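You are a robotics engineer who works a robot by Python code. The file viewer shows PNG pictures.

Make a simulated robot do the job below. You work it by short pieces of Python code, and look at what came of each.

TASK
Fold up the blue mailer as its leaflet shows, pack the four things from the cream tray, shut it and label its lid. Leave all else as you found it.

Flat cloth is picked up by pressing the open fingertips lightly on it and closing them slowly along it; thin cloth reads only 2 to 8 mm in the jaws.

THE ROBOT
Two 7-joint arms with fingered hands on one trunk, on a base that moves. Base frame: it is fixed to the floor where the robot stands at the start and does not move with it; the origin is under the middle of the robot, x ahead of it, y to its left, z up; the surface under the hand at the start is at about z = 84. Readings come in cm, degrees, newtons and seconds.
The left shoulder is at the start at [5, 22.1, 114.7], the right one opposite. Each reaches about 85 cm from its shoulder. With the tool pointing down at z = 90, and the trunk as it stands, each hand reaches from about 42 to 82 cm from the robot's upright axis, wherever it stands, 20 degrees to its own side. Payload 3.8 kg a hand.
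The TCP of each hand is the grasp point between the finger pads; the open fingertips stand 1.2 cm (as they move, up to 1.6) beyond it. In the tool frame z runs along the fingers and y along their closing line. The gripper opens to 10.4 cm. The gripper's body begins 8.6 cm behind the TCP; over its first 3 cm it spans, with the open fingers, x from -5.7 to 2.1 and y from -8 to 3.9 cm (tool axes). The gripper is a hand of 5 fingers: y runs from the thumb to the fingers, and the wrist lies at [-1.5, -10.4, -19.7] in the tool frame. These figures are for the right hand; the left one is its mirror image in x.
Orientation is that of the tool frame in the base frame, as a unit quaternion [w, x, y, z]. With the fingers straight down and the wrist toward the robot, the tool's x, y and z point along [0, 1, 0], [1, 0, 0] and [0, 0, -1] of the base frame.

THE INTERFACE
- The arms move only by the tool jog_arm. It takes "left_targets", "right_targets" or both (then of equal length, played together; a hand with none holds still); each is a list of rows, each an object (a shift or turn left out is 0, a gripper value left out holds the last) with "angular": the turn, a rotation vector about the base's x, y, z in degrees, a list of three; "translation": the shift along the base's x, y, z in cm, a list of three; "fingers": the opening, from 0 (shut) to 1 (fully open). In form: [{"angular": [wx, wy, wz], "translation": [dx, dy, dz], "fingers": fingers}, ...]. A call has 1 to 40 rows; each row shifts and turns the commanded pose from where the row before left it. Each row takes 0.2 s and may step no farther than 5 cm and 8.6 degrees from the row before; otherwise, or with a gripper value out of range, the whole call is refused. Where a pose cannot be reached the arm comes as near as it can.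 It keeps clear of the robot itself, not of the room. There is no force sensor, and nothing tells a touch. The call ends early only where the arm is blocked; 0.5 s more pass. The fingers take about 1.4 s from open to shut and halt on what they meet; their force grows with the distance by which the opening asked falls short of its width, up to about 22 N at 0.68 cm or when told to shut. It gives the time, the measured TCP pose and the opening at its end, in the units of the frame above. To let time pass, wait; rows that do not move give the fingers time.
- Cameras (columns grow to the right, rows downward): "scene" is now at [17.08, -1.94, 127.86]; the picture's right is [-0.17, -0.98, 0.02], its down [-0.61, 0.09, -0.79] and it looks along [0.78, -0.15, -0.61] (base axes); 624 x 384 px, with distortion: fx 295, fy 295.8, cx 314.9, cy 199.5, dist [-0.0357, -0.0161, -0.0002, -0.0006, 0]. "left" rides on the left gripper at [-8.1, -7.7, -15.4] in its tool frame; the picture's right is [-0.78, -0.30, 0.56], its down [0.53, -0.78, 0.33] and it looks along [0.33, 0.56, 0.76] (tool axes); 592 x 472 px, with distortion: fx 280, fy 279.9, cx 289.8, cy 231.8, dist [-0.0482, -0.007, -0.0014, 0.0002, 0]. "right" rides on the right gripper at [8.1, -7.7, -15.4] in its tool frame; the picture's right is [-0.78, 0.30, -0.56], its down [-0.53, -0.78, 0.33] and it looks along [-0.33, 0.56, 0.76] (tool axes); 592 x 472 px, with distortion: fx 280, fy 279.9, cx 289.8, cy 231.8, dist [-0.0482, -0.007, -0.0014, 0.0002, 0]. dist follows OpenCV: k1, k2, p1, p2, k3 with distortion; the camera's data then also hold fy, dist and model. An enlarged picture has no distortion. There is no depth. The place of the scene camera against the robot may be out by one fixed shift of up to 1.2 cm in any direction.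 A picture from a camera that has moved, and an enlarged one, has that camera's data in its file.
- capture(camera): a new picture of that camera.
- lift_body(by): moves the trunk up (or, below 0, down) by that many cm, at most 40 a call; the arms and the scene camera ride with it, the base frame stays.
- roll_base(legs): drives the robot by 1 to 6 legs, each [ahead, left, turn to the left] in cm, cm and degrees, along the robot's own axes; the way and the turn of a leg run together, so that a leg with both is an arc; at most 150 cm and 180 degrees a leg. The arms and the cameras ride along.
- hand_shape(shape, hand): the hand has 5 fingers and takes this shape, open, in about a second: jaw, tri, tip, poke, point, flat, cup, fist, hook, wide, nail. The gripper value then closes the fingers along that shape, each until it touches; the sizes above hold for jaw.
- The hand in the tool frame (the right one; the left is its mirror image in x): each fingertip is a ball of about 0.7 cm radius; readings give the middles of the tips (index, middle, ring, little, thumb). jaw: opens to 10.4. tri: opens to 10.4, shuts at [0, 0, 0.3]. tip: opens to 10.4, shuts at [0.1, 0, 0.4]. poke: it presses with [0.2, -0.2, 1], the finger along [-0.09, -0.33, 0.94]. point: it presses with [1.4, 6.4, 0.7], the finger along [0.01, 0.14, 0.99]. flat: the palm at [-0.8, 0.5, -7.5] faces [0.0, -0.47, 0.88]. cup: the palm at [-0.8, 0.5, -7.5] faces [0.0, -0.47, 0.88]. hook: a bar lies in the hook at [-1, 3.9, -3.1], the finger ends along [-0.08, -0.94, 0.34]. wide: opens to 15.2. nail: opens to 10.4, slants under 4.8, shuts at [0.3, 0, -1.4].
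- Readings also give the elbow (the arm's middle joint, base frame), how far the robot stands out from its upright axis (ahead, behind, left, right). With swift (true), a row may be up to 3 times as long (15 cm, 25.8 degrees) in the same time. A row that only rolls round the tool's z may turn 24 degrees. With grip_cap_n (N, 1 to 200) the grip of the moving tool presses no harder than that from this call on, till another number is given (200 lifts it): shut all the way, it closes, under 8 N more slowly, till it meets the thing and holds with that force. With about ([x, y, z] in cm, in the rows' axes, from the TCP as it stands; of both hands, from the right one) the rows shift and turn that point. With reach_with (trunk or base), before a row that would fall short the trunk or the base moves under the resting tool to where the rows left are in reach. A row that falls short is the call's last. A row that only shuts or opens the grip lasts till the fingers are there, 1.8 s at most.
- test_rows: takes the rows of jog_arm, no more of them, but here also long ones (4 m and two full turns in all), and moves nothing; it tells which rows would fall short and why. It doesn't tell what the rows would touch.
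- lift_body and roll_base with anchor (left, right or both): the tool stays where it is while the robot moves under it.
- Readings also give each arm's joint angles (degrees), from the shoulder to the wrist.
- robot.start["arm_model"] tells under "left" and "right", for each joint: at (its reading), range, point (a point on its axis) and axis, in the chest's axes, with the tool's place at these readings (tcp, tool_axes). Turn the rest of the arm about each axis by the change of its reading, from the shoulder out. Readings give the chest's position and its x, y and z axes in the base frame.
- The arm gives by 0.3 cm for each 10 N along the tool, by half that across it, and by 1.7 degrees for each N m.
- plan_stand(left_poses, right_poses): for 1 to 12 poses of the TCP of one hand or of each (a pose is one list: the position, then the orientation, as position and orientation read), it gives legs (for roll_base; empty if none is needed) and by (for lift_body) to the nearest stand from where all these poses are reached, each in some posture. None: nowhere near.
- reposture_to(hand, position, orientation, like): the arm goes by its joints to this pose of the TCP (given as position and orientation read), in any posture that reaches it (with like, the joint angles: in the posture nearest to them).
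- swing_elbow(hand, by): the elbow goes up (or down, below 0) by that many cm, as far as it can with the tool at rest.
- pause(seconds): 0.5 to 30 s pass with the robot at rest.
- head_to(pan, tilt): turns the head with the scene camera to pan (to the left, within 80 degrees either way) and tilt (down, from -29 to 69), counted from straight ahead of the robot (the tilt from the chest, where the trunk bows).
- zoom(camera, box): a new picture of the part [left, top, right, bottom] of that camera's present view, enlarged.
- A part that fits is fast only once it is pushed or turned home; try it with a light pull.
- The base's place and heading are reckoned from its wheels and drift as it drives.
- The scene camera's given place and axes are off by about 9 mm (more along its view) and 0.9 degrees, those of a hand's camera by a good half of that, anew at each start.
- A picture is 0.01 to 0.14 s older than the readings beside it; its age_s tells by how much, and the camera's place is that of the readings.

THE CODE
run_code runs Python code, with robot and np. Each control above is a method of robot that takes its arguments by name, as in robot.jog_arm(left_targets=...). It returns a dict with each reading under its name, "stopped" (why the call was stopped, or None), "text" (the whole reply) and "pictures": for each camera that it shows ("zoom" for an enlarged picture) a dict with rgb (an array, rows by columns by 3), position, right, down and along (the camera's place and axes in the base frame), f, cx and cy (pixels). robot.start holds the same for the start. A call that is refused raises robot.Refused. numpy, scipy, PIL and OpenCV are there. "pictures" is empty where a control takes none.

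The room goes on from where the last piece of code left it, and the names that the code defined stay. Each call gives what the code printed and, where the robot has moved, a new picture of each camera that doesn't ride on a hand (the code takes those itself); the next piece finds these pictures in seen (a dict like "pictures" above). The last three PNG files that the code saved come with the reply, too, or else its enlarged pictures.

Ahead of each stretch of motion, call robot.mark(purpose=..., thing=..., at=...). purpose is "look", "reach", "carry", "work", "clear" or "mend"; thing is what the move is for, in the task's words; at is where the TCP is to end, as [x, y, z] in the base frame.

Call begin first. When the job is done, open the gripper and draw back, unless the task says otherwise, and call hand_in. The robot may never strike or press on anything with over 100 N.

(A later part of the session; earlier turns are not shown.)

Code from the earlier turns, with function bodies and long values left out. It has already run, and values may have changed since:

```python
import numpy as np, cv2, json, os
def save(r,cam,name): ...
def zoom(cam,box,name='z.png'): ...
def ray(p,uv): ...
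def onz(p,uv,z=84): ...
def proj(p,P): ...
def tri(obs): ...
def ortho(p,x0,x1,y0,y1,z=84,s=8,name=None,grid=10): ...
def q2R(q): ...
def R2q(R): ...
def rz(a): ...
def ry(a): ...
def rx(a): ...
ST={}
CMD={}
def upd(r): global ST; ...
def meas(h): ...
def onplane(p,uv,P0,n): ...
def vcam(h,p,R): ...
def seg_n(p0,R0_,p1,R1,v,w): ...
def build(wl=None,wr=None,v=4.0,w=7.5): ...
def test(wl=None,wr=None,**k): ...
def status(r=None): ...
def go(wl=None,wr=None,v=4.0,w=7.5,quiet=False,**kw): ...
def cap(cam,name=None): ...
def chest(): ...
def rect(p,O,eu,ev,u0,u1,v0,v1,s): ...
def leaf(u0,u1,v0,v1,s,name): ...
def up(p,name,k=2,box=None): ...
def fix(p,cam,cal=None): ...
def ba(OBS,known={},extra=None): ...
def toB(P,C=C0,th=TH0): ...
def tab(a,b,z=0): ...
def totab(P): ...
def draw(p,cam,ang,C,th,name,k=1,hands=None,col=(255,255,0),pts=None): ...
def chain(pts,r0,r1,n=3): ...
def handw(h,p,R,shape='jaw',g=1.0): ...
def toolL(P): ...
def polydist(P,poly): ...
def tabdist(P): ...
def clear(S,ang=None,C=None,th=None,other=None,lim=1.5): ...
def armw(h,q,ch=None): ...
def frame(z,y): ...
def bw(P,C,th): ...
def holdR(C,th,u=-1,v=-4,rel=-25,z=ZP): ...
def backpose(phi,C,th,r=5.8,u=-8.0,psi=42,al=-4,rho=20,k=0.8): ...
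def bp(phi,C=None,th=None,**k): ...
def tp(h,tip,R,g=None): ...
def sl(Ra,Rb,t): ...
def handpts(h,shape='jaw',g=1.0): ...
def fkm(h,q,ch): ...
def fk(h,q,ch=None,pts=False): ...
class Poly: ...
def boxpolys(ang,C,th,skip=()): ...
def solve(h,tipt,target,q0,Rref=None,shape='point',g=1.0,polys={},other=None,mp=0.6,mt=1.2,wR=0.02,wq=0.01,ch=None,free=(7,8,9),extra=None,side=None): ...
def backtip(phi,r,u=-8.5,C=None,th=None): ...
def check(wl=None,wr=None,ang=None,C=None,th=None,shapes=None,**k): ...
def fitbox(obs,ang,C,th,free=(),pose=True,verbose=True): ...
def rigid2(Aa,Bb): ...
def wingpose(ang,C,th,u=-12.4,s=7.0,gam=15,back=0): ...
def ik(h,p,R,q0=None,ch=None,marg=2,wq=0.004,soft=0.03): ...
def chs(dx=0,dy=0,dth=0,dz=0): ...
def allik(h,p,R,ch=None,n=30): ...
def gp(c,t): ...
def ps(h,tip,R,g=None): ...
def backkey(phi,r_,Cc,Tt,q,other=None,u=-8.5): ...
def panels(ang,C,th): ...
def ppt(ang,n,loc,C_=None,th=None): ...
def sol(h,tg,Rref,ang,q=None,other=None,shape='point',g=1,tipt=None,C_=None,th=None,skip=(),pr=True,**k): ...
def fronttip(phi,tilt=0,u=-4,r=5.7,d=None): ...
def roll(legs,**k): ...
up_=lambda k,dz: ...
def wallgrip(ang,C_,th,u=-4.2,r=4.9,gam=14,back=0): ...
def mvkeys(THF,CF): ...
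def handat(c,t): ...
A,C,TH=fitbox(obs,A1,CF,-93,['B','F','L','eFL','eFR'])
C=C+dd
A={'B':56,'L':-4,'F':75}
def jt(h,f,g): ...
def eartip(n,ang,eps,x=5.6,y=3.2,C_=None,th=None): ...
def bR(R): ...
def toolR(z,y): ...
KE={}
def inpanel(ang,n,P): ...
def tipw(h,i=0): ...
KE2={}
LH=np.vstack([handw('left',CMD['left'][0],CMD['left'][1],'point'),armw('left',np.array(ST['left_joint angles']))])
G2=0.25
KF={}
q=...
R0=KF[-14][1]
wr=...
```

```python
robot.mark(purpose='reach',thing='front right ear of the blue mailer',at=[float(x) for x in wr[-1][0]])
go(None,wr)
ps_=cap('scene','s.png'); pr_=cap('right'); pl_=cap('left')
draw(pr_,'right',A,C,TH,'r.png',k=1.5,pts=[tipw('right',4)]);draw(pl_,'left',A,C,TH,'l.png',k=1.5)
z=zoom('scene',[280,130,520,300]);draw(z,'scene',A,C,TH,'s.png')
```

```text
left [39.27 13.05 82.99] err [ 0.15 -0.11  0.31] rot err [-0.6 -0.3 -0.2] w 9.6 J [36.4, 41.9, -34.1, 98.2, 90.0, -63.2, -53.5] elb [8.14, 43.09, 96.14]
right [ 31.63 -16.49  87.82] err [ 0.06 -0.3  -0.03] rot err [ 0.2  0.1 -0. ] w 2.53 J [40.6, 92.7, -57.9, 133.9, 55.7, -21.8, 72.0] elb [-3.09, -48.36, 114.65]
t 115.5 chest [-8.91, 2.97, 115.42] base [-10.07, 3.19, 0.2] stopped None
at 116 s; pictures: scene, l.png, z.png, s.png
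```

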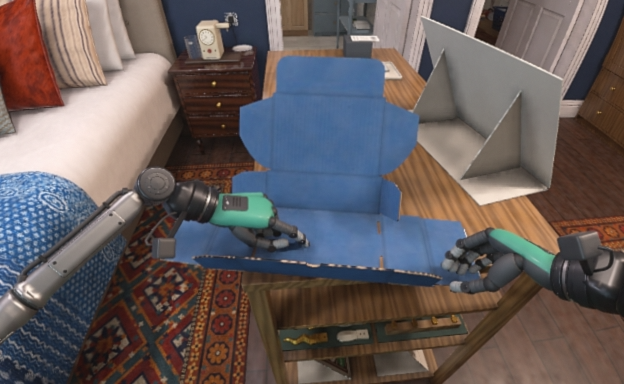

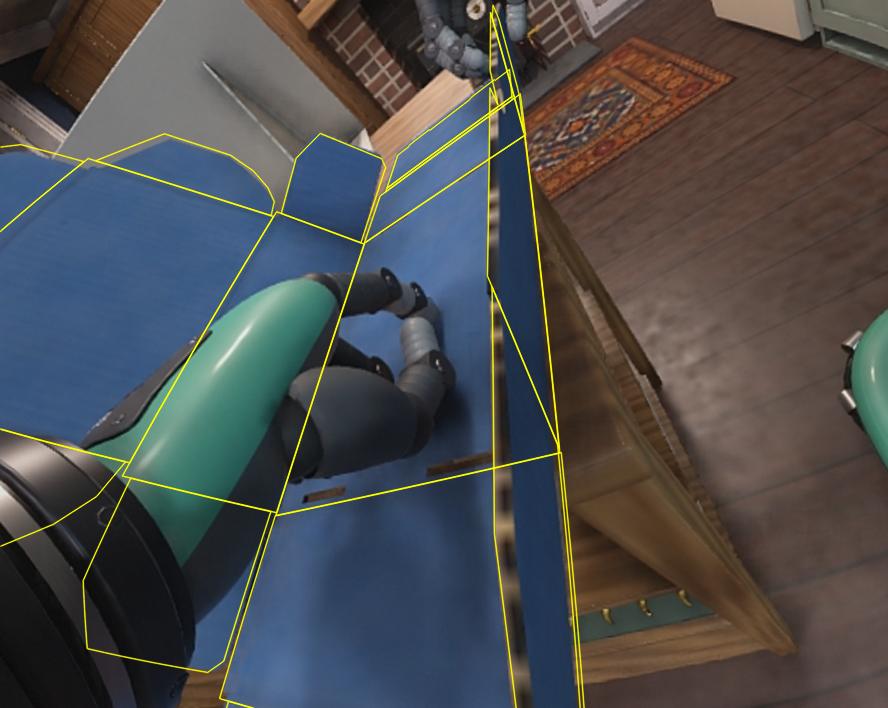

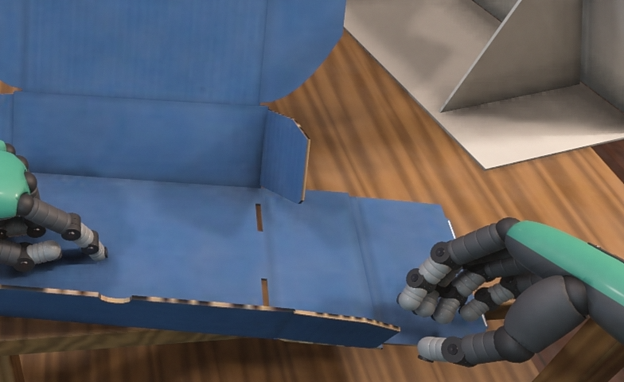

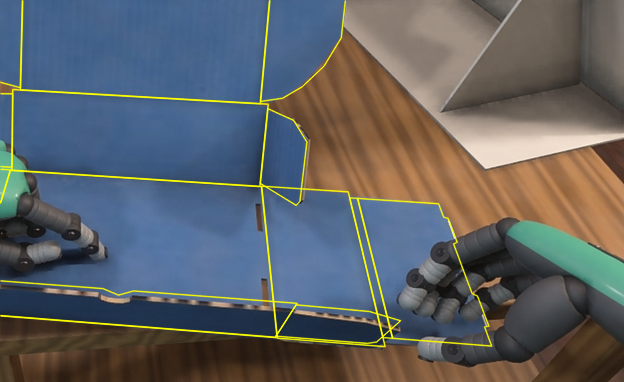

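```python
A.update({'B':59,'F':73,'eBR':70})
wr=[KF[e] for e in KF]
robot.mark(purpose='work',thing='front right ear of the blue mailer',at=[float(x) for x in wr[-1][0]])
go(None,wr)
ps_=cap('scene'); pr_=cap('right'); pl_=cap('left')
a={**A,'eFR':144,'F':66}
draw(pr_,'right',a,C,TH,'r.png',k=1.5,pts=[tipw('right',4)]);draw(pl_,'left',a,C,TH,'l.png',k=1.5)
z=zoom('scene',[280,130,520,300],'s.png');draw(z,'scene',a,C,TH,'s.png')
```

```text
left [39.29 13.06 83.  ] err [ 0.17 -0.1   0.32] rot err [-0.6 -0.3 -0.2] w 9.6 J [36.4, 41.9, -34.1, 98.3, 90.0, -63.2, -53.4] elb [8.14, 43.09, 96.14]
right [37.25 -3.11 88.57] err [ 0.08 -0.13  0.24] rot err [ 0.1  0.4 -0.1] w 2.53 J [48.9, 58.9, -59.9, 127.7, 34.1, -49.0, 86.9] elb [7.21, -42.67, 102.82]
t 117.8 chest [-8.91, 2.98, 115.4] base [-10.07, 3.19, 0.2] stopped None
at 118 s; pictures: scene, r.png, l.png, s.png
```

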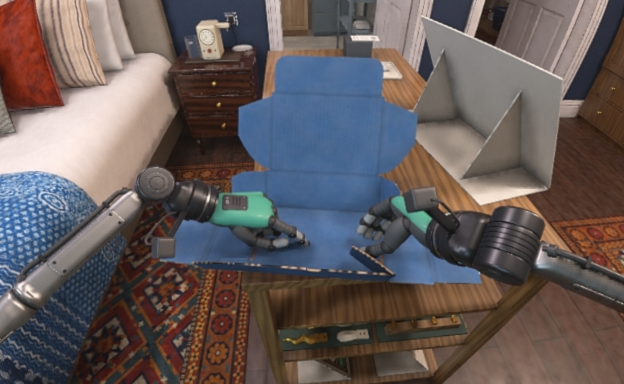

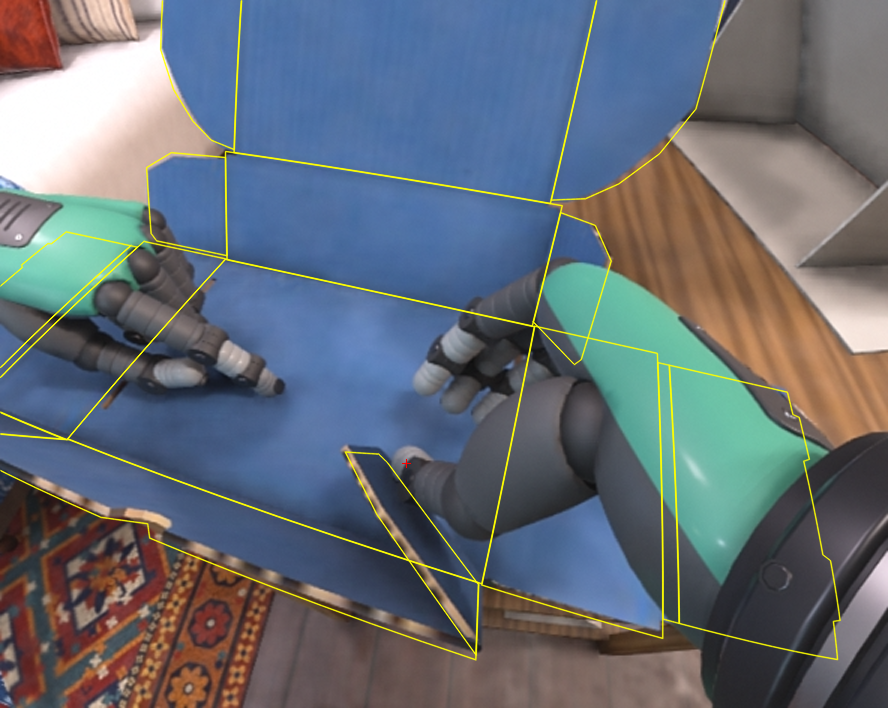

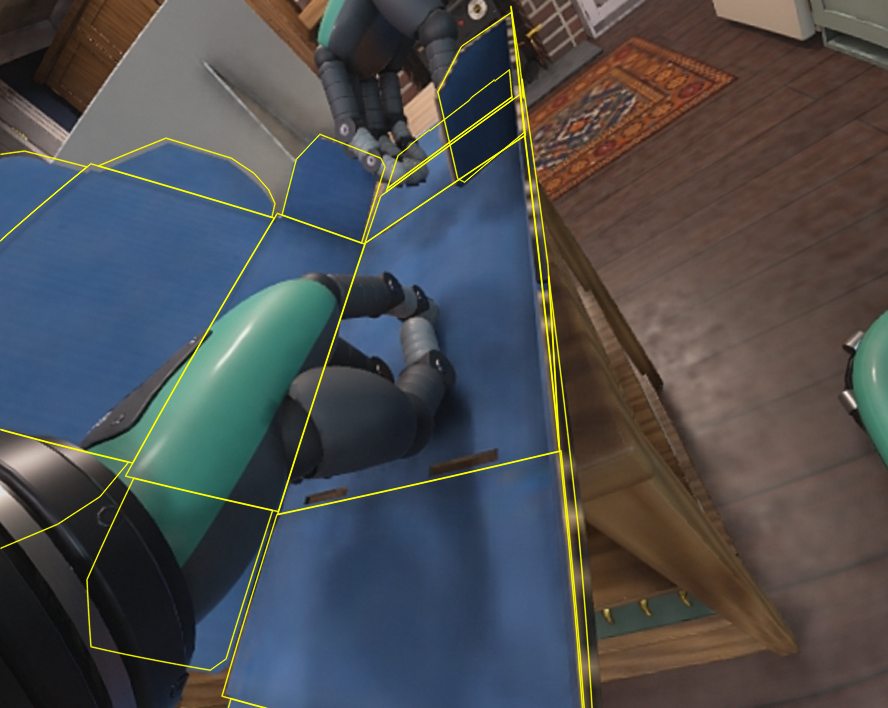

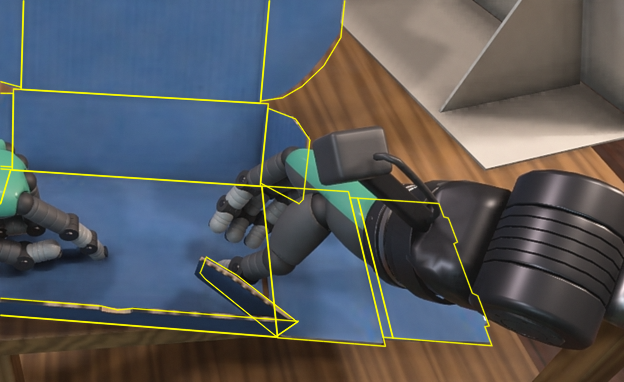

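```python
A.update({'F':70,'eFR':76})
UP={'B':90,'F':90,'L':0,'eBR':70,'eFR':76,'eBL':90,'eFL':90,'OL':90}
angs=[A,{**UP,'SL':22,'IL':22},{**UP,'SL':45,'IL':45},{**UP,'SL':60,'IL':60}]
GH=0.15
for yv in ([-1,0.0,0],[-0.8,0.6,0],[-0.6,0.8,0]):
  for zz in ([-0.1,0.05,-1],):
    Rref=toolR(zz,yv)
    key,q,W=sol('right',bw([1.5,-0.5,0.7],C,TH),Rref,angs,None,LH,'jaw',GH,jt('right','i',GH),free=(8,9,18,19,28,29,48,49),mp=0.5,mt=0.7)
    print('    ',toB(key[0],C,TH).round(1),(rz(-TH)*key[1]).as_matrix()[:,2].round(2),(rz(-TH)*key[1]).as_matrix()[:,1].round(2), 'cam',toB(W[64,:3],C,TH).round(1),'tips',toB(W[[9,19,29,49],:3],C,TH).round(1).tolist())
    for a in angs: print('        ',clear(W,a,C,TH,LH,lim=2.5))
print(ST['right_fingertips'],ST['right_width'])
```

```text
right tip [40.1  3.  85. ] q [ 59.  31. -55.  92.  81. -69. -44.] c 0.01 dR 3 table:0.2(thumb9) bot:-0.0(thumb9)
     [[3.  0.1 1. ]] [-0.05  0.06 -1.  ] [-1.   -0.01  0.05] cam [[12.  -9.2 16.4]] tips [[1.5, -0.5, 0.7], [1.5, 1.2, 0.8], [1.4, 2.9, 1.3], [4.5, 0.1, 0.7]]
         table:0.2(thumb9) bot:-0.0(thumb9) hand:2.5(idx5)
         table:0.2(thumb9) bot:-0.0(thumb9) L:2.5(lit0) hand:2.5(idx5)
         table:0.2(thumb9) bot:-0.0(thumb9) L:2.5(lit0) hand:2.5(idx5)
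         table:0.2(thumb9) bot:-0.0(thumb9) L:2.5(lit0) hand:2.5(idx5)
right tip [40.1  3.  85. ] q [ 69.  41. -74. 108.  57. -55.  16.] c 0.01 dR 5 table:0.2(thumb9) bot:-0.0(thumb9)
     [[ 3.1 -0.9  1. ]] [-0.02  0.05 -1.  ] [-0.8   0.6   0.04] cam [[  4.9 -13.3  16.7]] tips [[1.5, -0.5, 0.7], [2.5, 0.9, 0.7], [3.5, 2.3, 1.1], [4.3, -1.8, 0.7]]
         table:0.2(thumb9) bot:-0.0(thumb9)
         table:0.2(thumb9) bot:-0.0(thumb9)
         table:0.2(thumb9) bot:-0.0(thumb9)
         table:0.2(thumb9) bot:-0.0(thumb9)
right tip [40.1  3.  85. ] q [ 69.  40. -76. 113.  43. -62.  40.] c 0.02 dR 5 table:0.2(mid9) bot:-0.0(mid9)
     [[ 2.9 -1.3  1. ]] [-0.02  0.04 -1.  ] [-0.6   0.8   0.04] cam [[  1.3 -13.5  16.9]] tips [[1.5, -0.5, 0.7], [2.9, 0.5, 0.7], [4.2, 1.6, 1.1], [3.8, -2.6, 0.7]]
         table:0.2(mid9) bot:-0.0(mid9)
         table:0.2(mid9) bot:-0.0(mid9) F:2.0(thumb3)
         table:0.2(mid9) bot:-0.0(mid9) F:2.0(thumb3)
         table:0.2(mid9) bot:-0.0(mid9) F:2.0(thumb3)
[[0.52, 1.94, 0.38], [-1.17, 2.0, 0.33], [-2.81, 1.99, 0.04], [-4.19, 2.14, -1.24], [0.06, -1.95, 0.29]] 2.53
at 118 s; pictures: none, as the robot has not moved
```

```python
Rref=toolR([-0.03,0.04,-1],[-0.8,0.6,0])
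kRH,qRH,WRH=sol('right',bw([2.2,-0.5,0.7],C,TH),Rref,angs,None,LH,'jaw',GH,jt('right','i',GH),free=(8,9,18,19,28,29,48,49),mp=0.5,mt=0.7)
Rf=KF[85][1];Rh=kRH[1]
wr1=[KF[128],KF[108],KF[85],(bw([15.2,-1.9,7.5],C,TH),Rf,G2),(bw([14.5,-1.6,11.6],C,TH),sl(Rf,Rh,0.25),GH),(bw([9.5,-1.2,12.0],C,TH),sl(Rf,Rh,0.55),GH),(bw([5.2,-1.0,9.0],C,TH),sl(Rf,Rh,0.85),GH),(kRH[0]+[0,0,4.0],Rh,GH),(kRH[0]+[0,0,0.6],Rh,GH),(kRH[0]+[0,0,-0.75],Rh,GH,2)]
check(None,wr1,A,C,TH,lim=1.2)
# left ears
RHW=np.vstack([handw('right',kRH[0],Rh,'jaw',GH),armw('right',qRH)])
KBL={};q=None;GL=0.3
for eps,Bw,y in[(-11,59,3.2),(12,64,3.2),(35,68,3.2),(60,66,3.1),(85,63,2.9),(108,60,2.7),(128,58,2.4),(146,57,2.1)]:
    tg,a=eartip('eBL',{**A,'B':Bw},eps,x=5.6,y=y)
    if eps<0: a['eBL']=0
    Rref=toolR([0.58,0.03,-0.81],[0.05+0.18*max(0,eps)/146,1,0])
    key,q,W=sol('left',tg,Rref,a,q,RHW,'jaw',GL,jt('left','i',GL),free=(7,8,9,18,19),mp=0.3,mt=0.7)
    KBL[eps]=key
    print('    ',toB(key[0],C,TH).round(1),(rz(-TH)*key[1]).as_matrix()[:,2].round(2),(rz(-TH)*key[1]).as_matrix()[:,1].round(2))
KFL={}
for eps,Fw,y in[(-12,70,3.4),(10,74,3.4),(35,77,3.3),(60,76,3.2),(85,73,3.0),(108,71,2.8),(128,68,2.6),(145,67,2.4)]:
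    tg,a=eartip('eFL',{**A,'F':Fw,'eBL':72},eps,x=5.6,y=y)
    if eps<0: a['eFL']=0
    Rref=toolR([0.55,0.05+0.12*min(1,max(0,eps)/60),-0.82],[0.0,1,0])
    key,q,W=sol('left',tg,Rref,a,q,RHW,'jaw',G2,jt('left','t',G2),free=(47,48,49),mp=0.3,mt=0.7)
    KFL[eps]=key
    print('    ',toB(key[0],C,TH).round(1),(rz(-TH)*key[1]).as_matrix()[:,2].round(2),(rz(-TH)*key[1]).as_matrix()[:,1].round(2))
print(toB(CMD['left'][0],C,TH),(rz(-TH)*CMD['left'][1]).as_matrix().round(2))
```

```text
right tip [40.   2.3 85. ] q [ 68.  42. -73. 109.  57. -56.  15.] c 0.0 dR 2 table:0.3(idx9) bot:-0.0(idx9)
0 right [38.1 -4.5 89. ]  eFR:-0.1(thumb3)
1 right [38.8 -6.5 89.1]  eFR:-1.1(thumb3) eBR:0.7(ring7)
2 right [38.8 -8.7 89.1]  eFR:-0.7(thumb9) eBR:0.9(mid8)
3 right [ 38.1 -10.6  91.8]  eFR:0.8(thumb9)
4 right [ 38.2 -10.4  93.1]  eFR:0.8(thumb9)
15 right [39.5  0.8 85.9]  table:0.8(idx9) bot:0.6(idx9)
16 right [39.5  0.8 85.2]  table:0.2(idx9) bot:-0.1(idx9)
17 right [39.5  0.8 84.5] [ 67.  41. -73. 108.  56. -56.  15.] table:-0.5(idx9) bot:-0.8(idx9)
left tip [52.4 20.8 86. ] q [ 36.  37. -20.  89.  66. -58.  20.] c 0.0 dR 2 eBL:0.3(idx4) OL:0.6(thumb9)
     [[-17.6   8.9   1.6]] [ 0.59  0.   -0.81] [0.03 1.   0.03]
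left tip [50.3 21.3 87.2] q [ 37.  39. -19.  88.  74. -66.  19.] c 0.05 dR 9 eBL:-0.0(idx9) OL:1.1(ring9)
     [[-18.1   6.8   3. ]] [ 0.63 -0.12 -0.77] [ 0.09  0.99 -0.08]
left tip [48.  20.8 88.1] q [ 26.  42. -15. 102.  66. -58.  23.] c 0.0 dR 0 eBL:-0.0(idx9)
     [[-17.4   4.5   3.7]] [ 0.58  0.03 -0.81] [0.04 1.   0.07]
left tip [46.3 19.4 88.9] q [ 24.  43. -14. 107.  65. -57.  25.] c 0.0 dR 0 eBL:-0.0(idx9)
     [[-16.    2.9   4.4]] [ 0.58  0.03 -0.81] [0.06 0.99 0.08]
left tip [45.3 17.2 89.3] q [ 23.  42. -15. 110.  63. -57.  28.] c 0.0 dR 0 eBL:-0.0(idx9)
     [[-13.8   2.    4.8]] [ 0.58  0.03 -0.81] [0.08 0.99 0.1 ]
left tip [45.3 15.  89.4] q [ 25.  40. -18. 111.  60. -57.  29.] c 0.0 dR 0 eBL:-0.0(idx9)
     [[-11.6   2.1   4.8]] [ 0.58  0.03 -0.81] [0.1  0.99 0.11]
left tip [45.8 13.1 88.9] q [ 26.  38. -20. 110.  58. -57.  29.] c 0.0 dR 0 eBL:-0.0(idx9)
     [[-9.8  2.7  4.4]] [ 0.58  0.03 -0.81] [0.12 0.99 0.12]
left tip [46.6 11.6 88.1] q [ 28.  35. -22. 107.  56. -56.  27.] c 0.0 dR 0 eBL:-0.0(idx9)
     [[-8.4  3.5  3.5]] [ 0.58  0.03 -0.81] [0.13 0.98 0.13]
left tip [30.4 21.7 86.7] q [ -8.  38.   8. 132.  55. -62.  31.] c 0.0 dR 0 eFL:0.8(mid9) OL:0.6(ring9) SL:0.6(ring9) IL:0.8(ring9)
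     [[-17.   -8.9   2.8]] [ 0.56  0.05 -0.83] [-0.03  1.    0.04]
left tip [32.6 22.  87.5] q [ -3.  39.   6. 129.  55. -63.  31.] c 0.0 dR 0 eFL:-0.0(thumb9) OL:1.5(ring9) SL:1.5(ring9) IL:1.5(ring9)
     [[-17.4  -6.6   3.6]] [ 0.56  0.07 -0.83] [-0.04  1.    0.06]
left tip [35.1 21.3 88. ] q [  2.  37.   3. 127.  52. -62.  32.] c 0.0 dR 0 eFL:-0.0(thumb9)
     [[-16.9  -4.1   4.2]] [ 0.55  0.12 -0.82] [-0.07  0.99  0.1 ]
left tip [36.9 19.7 88.4] q [  5.  34.  -1. 126.  46. -61.  35.] c 0.0 dR 0 eFL:-0.0(thumb9)
     [[-15.5  -2.3   4.7]] [ 0.55  0.17 -0.82] [-0.09  0.99  0.14]
left tip [37.7 17.5 88.7] q [  9.  32.  -5. 125.  42. -62.  37.] c 0.0 dR 0 eFL:-0.0(thumb9) eBL:1.0(mid9)
     [[-13.3  -1.4   5. ]] [ 0.55  0.17 -0.82] [-0.09  0.99  0.14]
left tip [37.6 15.3 88.7] q [ 10.  30.  -9. 126.  37. -63.  40.] c 0.0 dR 0 eFL:-0.0(thumb9) eBL:0.8(ring7)
     [[-11.   -1.4   5. ]] [ 0.55  0.17 -0.82] [-0.09  0.99  0.14]
left tip [36.8 13.4 88.5] q [ 11.  29. -11. 126.  38. -65.  40.] c 0.01 dR 3 eFL:-0.0(thumb9) eBL:1.4(ring5)
     [[-9.1 -2.1  4.7]] [ 0.57  0.13 -0.81] [-0.06  0.99  0.11]
left tip [35.9 12.1 88. ] q [ 13.  28. -12. 124.  41. -68.  39.] c 0.04 dR 8 eFL:-0.0(thumb9)
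     [[-7.6 -3.   4.1]] [ 0.59  0.04 -0.81] [-0.01  1.    0.04]
[[-8.63 -1.84 -1.57]] [[-0.26  0.93  0.26]
 [ 0.97  0.25  0.07]
 [ 0.    0.26 -0.96]]
at 118 s; pictures: none, as the robot has not moved
```

```python
def wallpts(side,ang,r,zt,vf=0,vt=0):
    """ball centres: finger on outer face of inner wall at r from its crease, thumb on outer face of outer wall at height zt"""
    s=1 if side=='L' else -1      # local x of O frame: for L it is +v
    return ppt(ang,'I'+side,[s*vf,r,-0.95]),ppt(ang,'O'+side,[s*vt,zt,-0.95])
print(toB(ppt({'OL':90},'OL',[3,5,0]),C,TH),toB(ppt({'OR':90},'OR',[3,5,0]),C,TH))
def rollkey(side,ang,r,zt,gam,v0=0,g=None,Rr=None):
    h='left' if side=='L' else 'right';s=1 if side=='L' else -1
    Pf,Pt=wallpts(side,ang,r,zt,v0,v0);d=toB(Pf,C,TH)[0]-toB(Pt,C,TH)[0];D=np.linalg.norm(d);y=d/D
    z0=np.array([s*y[2],0,-s*y[0]]);z=z0*np.cos(np.radians(gam))+np.array([0,1,0])*np.sin(np.radians(gam))
    R=toolR(z,y);gg=np.clip((D-1.5)/10.3,0,1)
    return (Pt-R.apply(jt(h,'t',gg)),R,gg if g is None else g)
BASE={'B':62,'F':71,'L':-3,'eBR':70,'eFR':76,'eBL':88,'eFL':88}
for gam in (20,35):
  q=np.array([-3,39,6,129,55,-63,31.])
  for beta,r,zt in[(30,4.8,4.0),(60,4.8,4.2),(90,4.6,4.4),(120,4.5,4.3),(150,4.4,3.9),(175,4.3,3.5)]:
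    a={**BASE,'OL':90,'SL':beta/2,'IL':beta/2}
    k=rollkey('L',a,r,zt,gam*(1-0.5*beta/180))
    q,e1,e2=ik('left',k[0],k[1],q);W=np.vstack([handw('left',k[0],k[1],'jaw',k[2]),armw('left',q)])
    print(gam,beta,toB(k[0],C,TH).round(1),round(k[2],2),q.round(0),round(e1,2),round(e2,1),clear(W,a,C,TH,RHW,lim=1.5))
```

```text
[[-11.65   3.     5.  ]] [[11.65 -3.    5.  ]]
20 30 [[-11.5  -0.1   8.6]] 0.78 [ 25.   0.  21.  80. 106. -94. -87.] 0.01 0.0 eFL:0.9(thumb9) eBL:1.2(thumb9) OL:-0.0(thumb9) IL:-0.3(idx9)
20 60 [[-10.3  -0.1   8.1]] 0.72 [ 25.   5.  14.  88.  96. -93. -83.] 0.0 0.0 eFL:1.0(thumb9) eBL:1.2(thumb9) OL:-0.0(thumb9) IL:-0.3(idx9)
20 90 [[-9.7 -0.1  7. ]] 0.61 [ 28.  10.   7.  94.  84. -93. -77.] 0.0 0.0 eFL:1.0(thumb9) eBL:1.2(thumb9) OL:-0.0(thumb9) IL:-0.2(idx9)
20 120 [[-9.7 -0.1  5.7]] 0.48 [ 31.  14.  -1.  98.  74. -95. -72.] 0.0 0.0 eFL:1.0(thumb9) eBL:1.2(thumb9) OL:-0.0(thumb9) SL:1.3(thumb5) IL:-0.2(idx9)
20 150 [[-10.3  -0.1   4.5]] 0.31 [ 35.  16.  -7.  99.  65. -98. -68.] 0.0 0.0 eFL:0.9(thumb9) eBL:1.2(thumb9) OL:-0.0(thumb9) SL:1.2(thumb4) IL:-0.1(idx9)
20 175 [[-11.1  -0.    3.8]] 0.14 [  37.   18.  -11.   98.   61. -100.  -66.] 0.0 0.0 eFL:0.8(thumb9) eBL:1.3(lit9) OL:-0.0(thumb9) SL:0.9(lit6) IL:-0.0(idx9)
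35 30 [[-11.4  -0.1   8.6]] 0.78 [ 23.  51. -36.  92.   1.  53.  44.] 0.01 0.0 eFL:0.9(thumb8) eBL:1.2(thumb9) OL:-0.0(thumb9) IL:-0.4(idx9)
35 60 [[-10.3  -0.1   8. ]] 0.72 [ 33.  59. -43.  98. -11.  43.  53.] 0.0 0.0 eFL:0.9(thumb8) eBL:1.2(thumb9) OL:-0.0(thumb9) IL:-0.4(idx9)
35 90 [[-9.7 -0.1  7. ]] 0.61 [ 48.  63. -55. 103. -31.  37.  72.] 0.0 0.0 eFL:1.0(thumb8) eBL:1.2(thumb9) OL:-0.0(thumb9) IL:-0.3(idx9)
35 120 [[-9.7 -0.1  5.7]] 0.48 [ 62.  63. -67. 106. -57.  38.  97.] 0.0 0.0 eFL:1.0(thumb8) eBL:1.2(thumb9) OL:-0.0(thumb9) SL:1.3(thumb4) IL:-0.2(idx9)
35 150 [[-10.3  -0.1   4.5]] 0.31 [ 71.  60. -73. 106. -75.  45. 114.] 0.0 0.0 eFL:0.9(thumb9) eBL:1.2(thumb9) OL:-0.0(thumb9) SL:1.2(thumb4) IL:-0.1(idx9)
35 175 [[-11.1  -0.1   3.8]] 0.14 [ 75.  58. -75. 105. -81.  50. 119.] 0.0 0.0 eFL:0.8(thumb9) eBL:1.3(lit9) OL:-0.0(thumb9) SL:0.7(lit7) IL:-0.0(idx9)
at 118 s; pictures: none, as the robot has not moved
```

```python
RB=KBL[-11][1];R0=CMD['left'][1]
wl1=[(CMD['left'][0]+[0,0.6,3.0],R0,None),(bw([-15,-1.0,5.0],C,TH),sl(R0,RB,0.35),None),(bw([-25,3.0,6.5],C,TH),sl(R0,RB,0.85),None)]
check(wl1,None,A,C,TH,lim=1.5)
k=wl1[-1];print(clear(handw('left',k[0],k[1],'jaw',1.0),A,C,TH,RHW,lim=3))
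robot.mark(purpose='reach',thing='floor of the blue mailer (to hold it down)',at=[float(x) for x in wr1[-1][0]])
go(None,wr1)
print(ST['right_fingertips'])
ps_=cap('scene'); pr_=cap('right'); pl_=cap('left')
draw(pr_,'right',A,C,TH,'r.png',k=1.5,pts=[tipw('right',0)]);draw(pl_,'left',A,C,TH,'l.png',k=1.5)
```

```text
10 left [44.6 29.3 90.8] [ 31.  60. -19.  97.  93. -55.   3.] 

left [39.18 12.92 83.17] err [ 0.06 -0.24  0.49] rot err [-0.6 -0.5 -0.1] w 0.0 J [36.3, 41.9, -34.1, 98.2, 89.9, -63.0, -53.4] elb [8.14, 43.09, 96.14]
right [39.43  0.69 85.48] err [-0.11 -0.07  0.95] rot err [-0.1 -0.   0.2] w 1.56 J [67.8, 41.5, -72.2, 108.9, 56.9, -56.9, 14.5] elb [15.91, -36.61, 103.66]
t 122.4 chest [-9.08, 2.94, 115.4] base [-10.08, 3.19, 0.2] stopped None
[[0.64, 1.55, 0.43], [-1.08, 1.38, 0.42], [-2.8, 1.59, 0.02], [-4.24, 1.8, -1.24], [-0.1, -1.49, 0.28]]
at 122 s; pictures: scene, r.png, l.png
```

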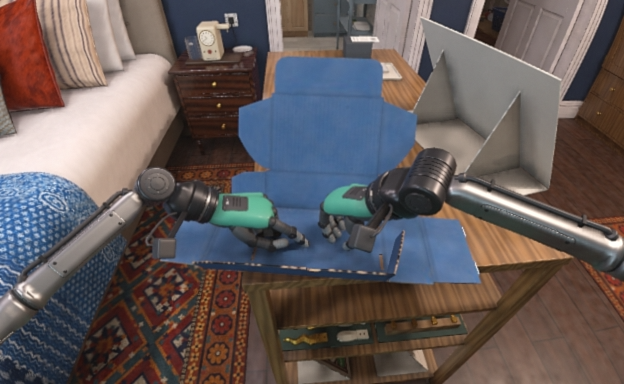

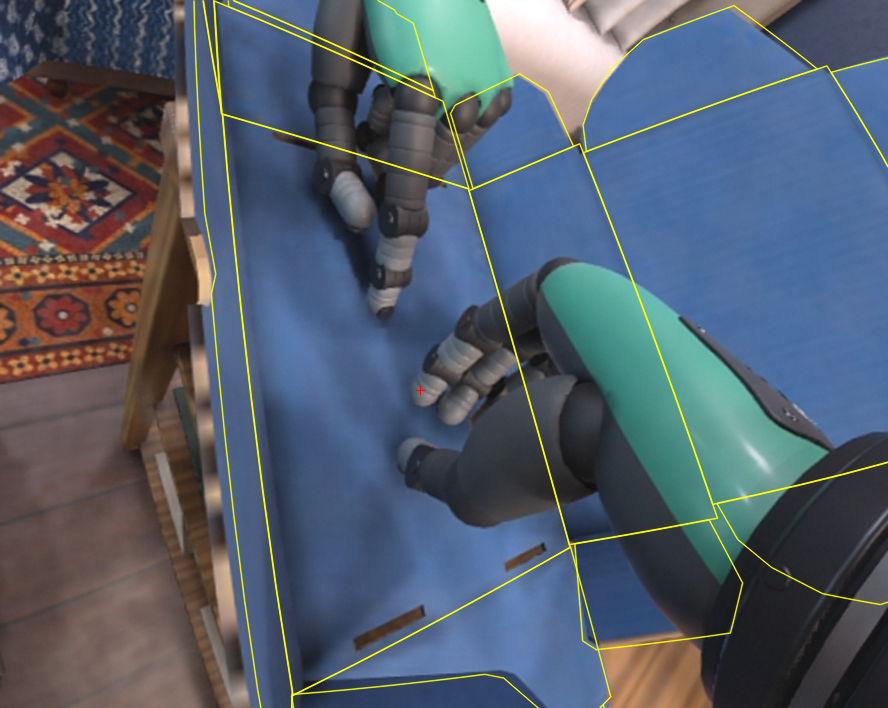

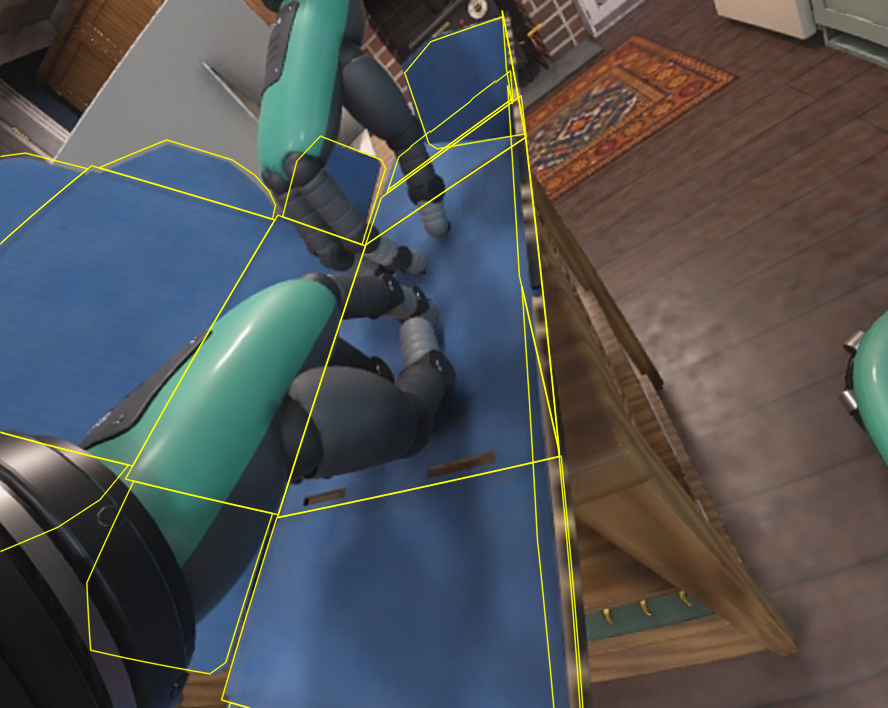

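```python
A.update({'F':68,'eFR':78})
robot.mark(purpose='reach',thing='back left ear of the blue mailer',at=[float(x) for x in KBL[-11][0]])
go(wl1,None,quiet=True)
r=robot.hand_shape(shape='jaw',hand='left');upd(r);CMD['left'][2]=1.0
k0=KBL[-11];k0=(k0[0]+[0,0,0.4],k0[1],k0[2])
k12=(KBL[12][0],sl(KBL[12][1],KBL[35][1],0.0),KBL[12][2])
wl=[(bw([-23.5,7.6,3.6],C,TH),k0[1],0.5,3),(bw([-21,8.9,2.4],C,TH),k0[1],GL,2),k0]+[KBL[e] for e in (12,35,60,85,108,128,146)]
check(wl[:3],None,A,C,TH,lim=1.0)
for e in (12,35,60,85,108,128,146):
    k=KBL[e];print(e,clear(handw('left',k[0],k[1],'jaw',k[2]),{**A,'eBL':e},C,TH,RHW,lim=1.0))
```

```text
5 left [50.2 21.7 86.2] [ 41.  45. -31.  89.  73. -51.  24.] eBL:0.1(idx4)
12 eBL:-0.3(idx9)
35 eBL:-0.4(idx9)
60 eBL:-0.2(idx9)
85 eBL:-0.0(idx9)
108 eBL:0.0(idx9)
128 eBL:-0.0(idx9)
146 eBL:-0.1(idx9)
at 127 s; pictures: scene
```

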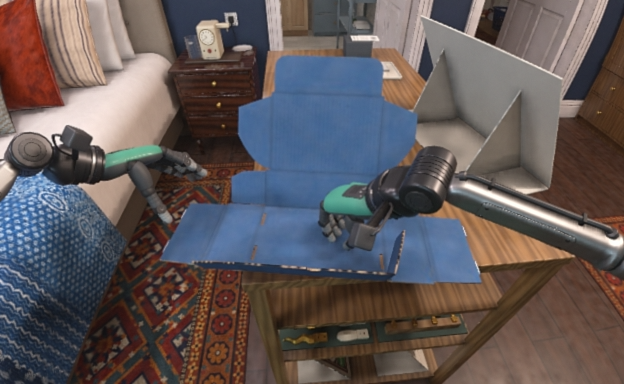

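```python
wl=[(bw([-23.5,7.6,3.6],C,TH),k0[1],0.5,3),(bw([-21,8.9,2.0],C,TH),k0[1],GL,2),KBL[-11]]+[KBL[e] for e in (12,35,60,85,108,128,146)]
robot.mark(purpose='work',thing='back left ear of the blue mailer',at=[float(x) for x in wl[-1][0]])
go(wl,None)
ps_=cap('scene'); pr_=cap('right'); pl_=cap('left')
a={**A,'eBL':143}
draw(pr_,'right',a,C,TH,'r.png',k=1.5);draw(pl_,'left',a,C,TH,'l.png',k=1.5,pts=[tipw('left',0)])
```

```text
left [44.55 12.79 87.84] err [0.07 0.1  0.05] rot err [ 0.2 -0.2 -0.2] w 3.25 J [35.6, 45.7, -34.8, 107.1, 60.7, -46.8, 34.5] elb [7.42, 44.91, 96.79]
right [39.59  0.65 85.5 ] err [ 0.05 -0.11  0.97] rot err [-0.1 -0.3  0.1] w 1.76 J [69.0, 41.6, -73.4, 108.9, 57.2, -56.4, 14.9] elb [16.31, -36.36, 103.65]
t 130.5 chest [-9.03, 3.01, 115.37] base [-10.08, 3.19, 0.2] stopped None
at 130 s; pictures: scene, r.png, l.png
```

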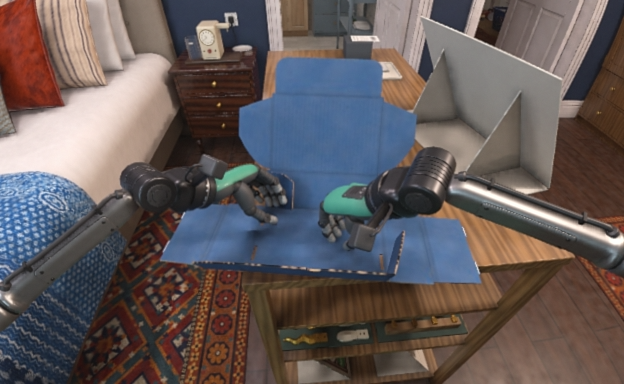

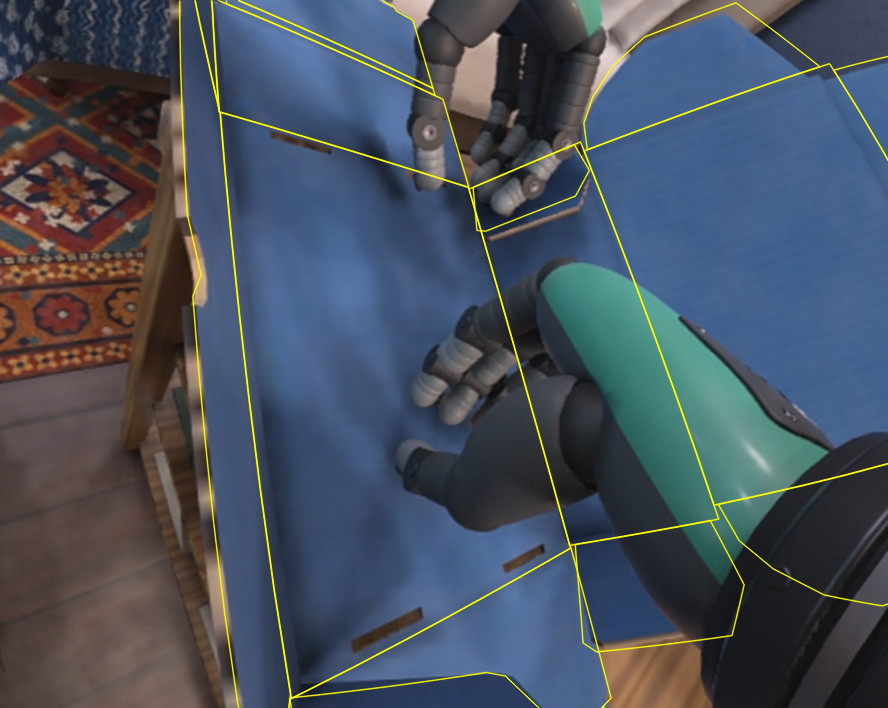

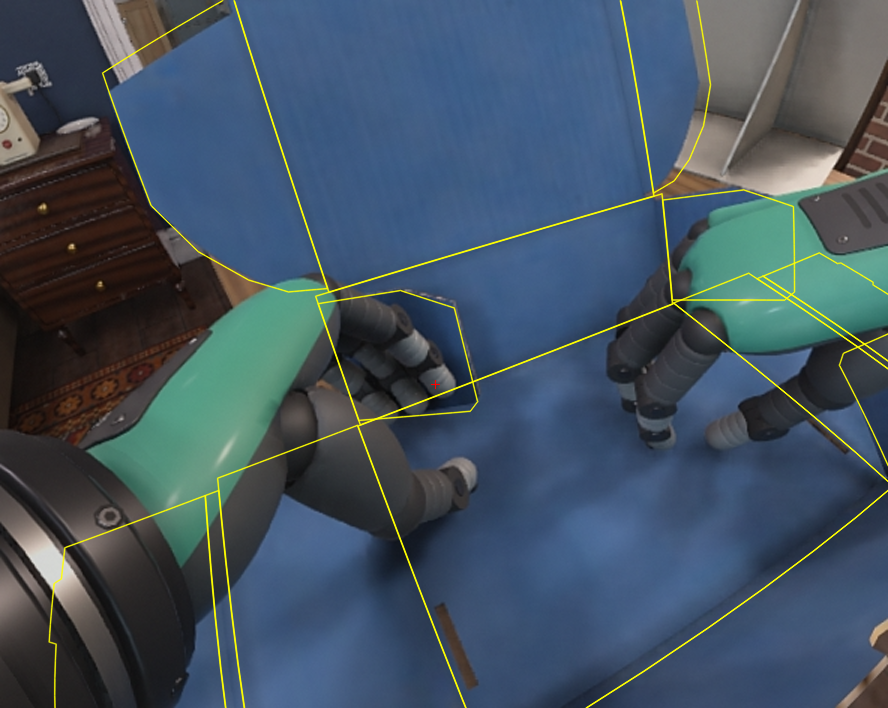

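```python
A.update({'eBL':78})
R0=KFL[-12][1]
wl=[KBL[128],KBL[108],KBL[85],KBL[60],(bw([-19.5,0.2,4.4],C,TH),sl(KBL[60][1],R0,0.4),0.3),(bw([-21.3,-4.7,3.9],C,TH),R0,0.28),(bw([-21.0,-8.6,3.3],C,TH),R0,G2)]
check(wl[3:]+[KFL[-12]],None,A,C,TH,lim=0.7)
robot.mark(purpose='reach',thing='front left ear of the blue mailer',at=[float(x) for x in KFL[-12][0]])
wl2=[KFL[e] for e in KFL]
test(wl+wl2,None)
```

```text
0 left [44.3 16.5 88.2]  eBL:-0.9(idx4)
8 left [32.4 21.8 87. ] [ 13.  88. -30. 132.  53. -24.  69.] OL:0.6(ring9) SL:0.6(ring9)
18 rows: every row is in reach
left fingertips at the last pose, as now bent (base frame): [[40.1, 11.4, 88.4], [40.2, 12.8, 87.5], [40.5, 14.3, 86.8], [40.6, 16.3, 86.9], [35.7, 12.0, 88.0]]
at 130 s; pictures: scene
```

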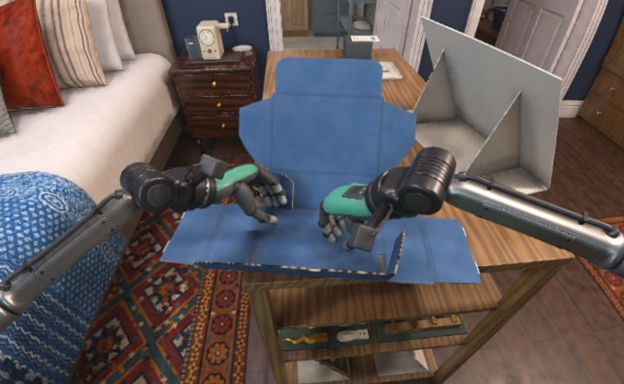

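```python
go(wl,None,quiet=True)
pl0=cap('left');pr0=cap('right')
robot.mark(purpose='work',thing='front left ear of the blue mailer',at=[float(x) for x in wl2[-1][0]])
go(wl2,None)
ps_=cap('scene'); pr_=cap('right'); pl_=cap('left')
a={**A,'eFL':143}
draw(pr0,'right',A,C,TH,'r0.png',k=1.5);draw(pr_,'right',a,C,TH,'r.png',k=1.5);draw(pl_,'left',a,C,TH,'l.png',k=1.5,pts=[tipw('left',4)])
```

```text
left [37.97 12.31 88.19] err [ 0.05  0.1  -0.12] rot err [ 0.2  0.1 -0.4] w 2.59 J [27.6, 53.6, -33.8, 124.0, 47.1, -50.3, 59.8] elb [3.69, 47.63, 98.12]
right [39.59  0.68 85.61] err [ 0.05 -0.08  1.08] rot err [-0.1 -0.1  0. ] w 1.51 J [69.0, 41.6, -73.4, 108.9, 57.3, -56.5, 14.9] elb [16.31, -36.36, 103.65]
t 136.2 chest [-9.04, 3.01, 115.39] base [-10.08, 3.19, 0.2] stopped None
at 136 s; pictures: scene, r0.png, r.png, l.png
```

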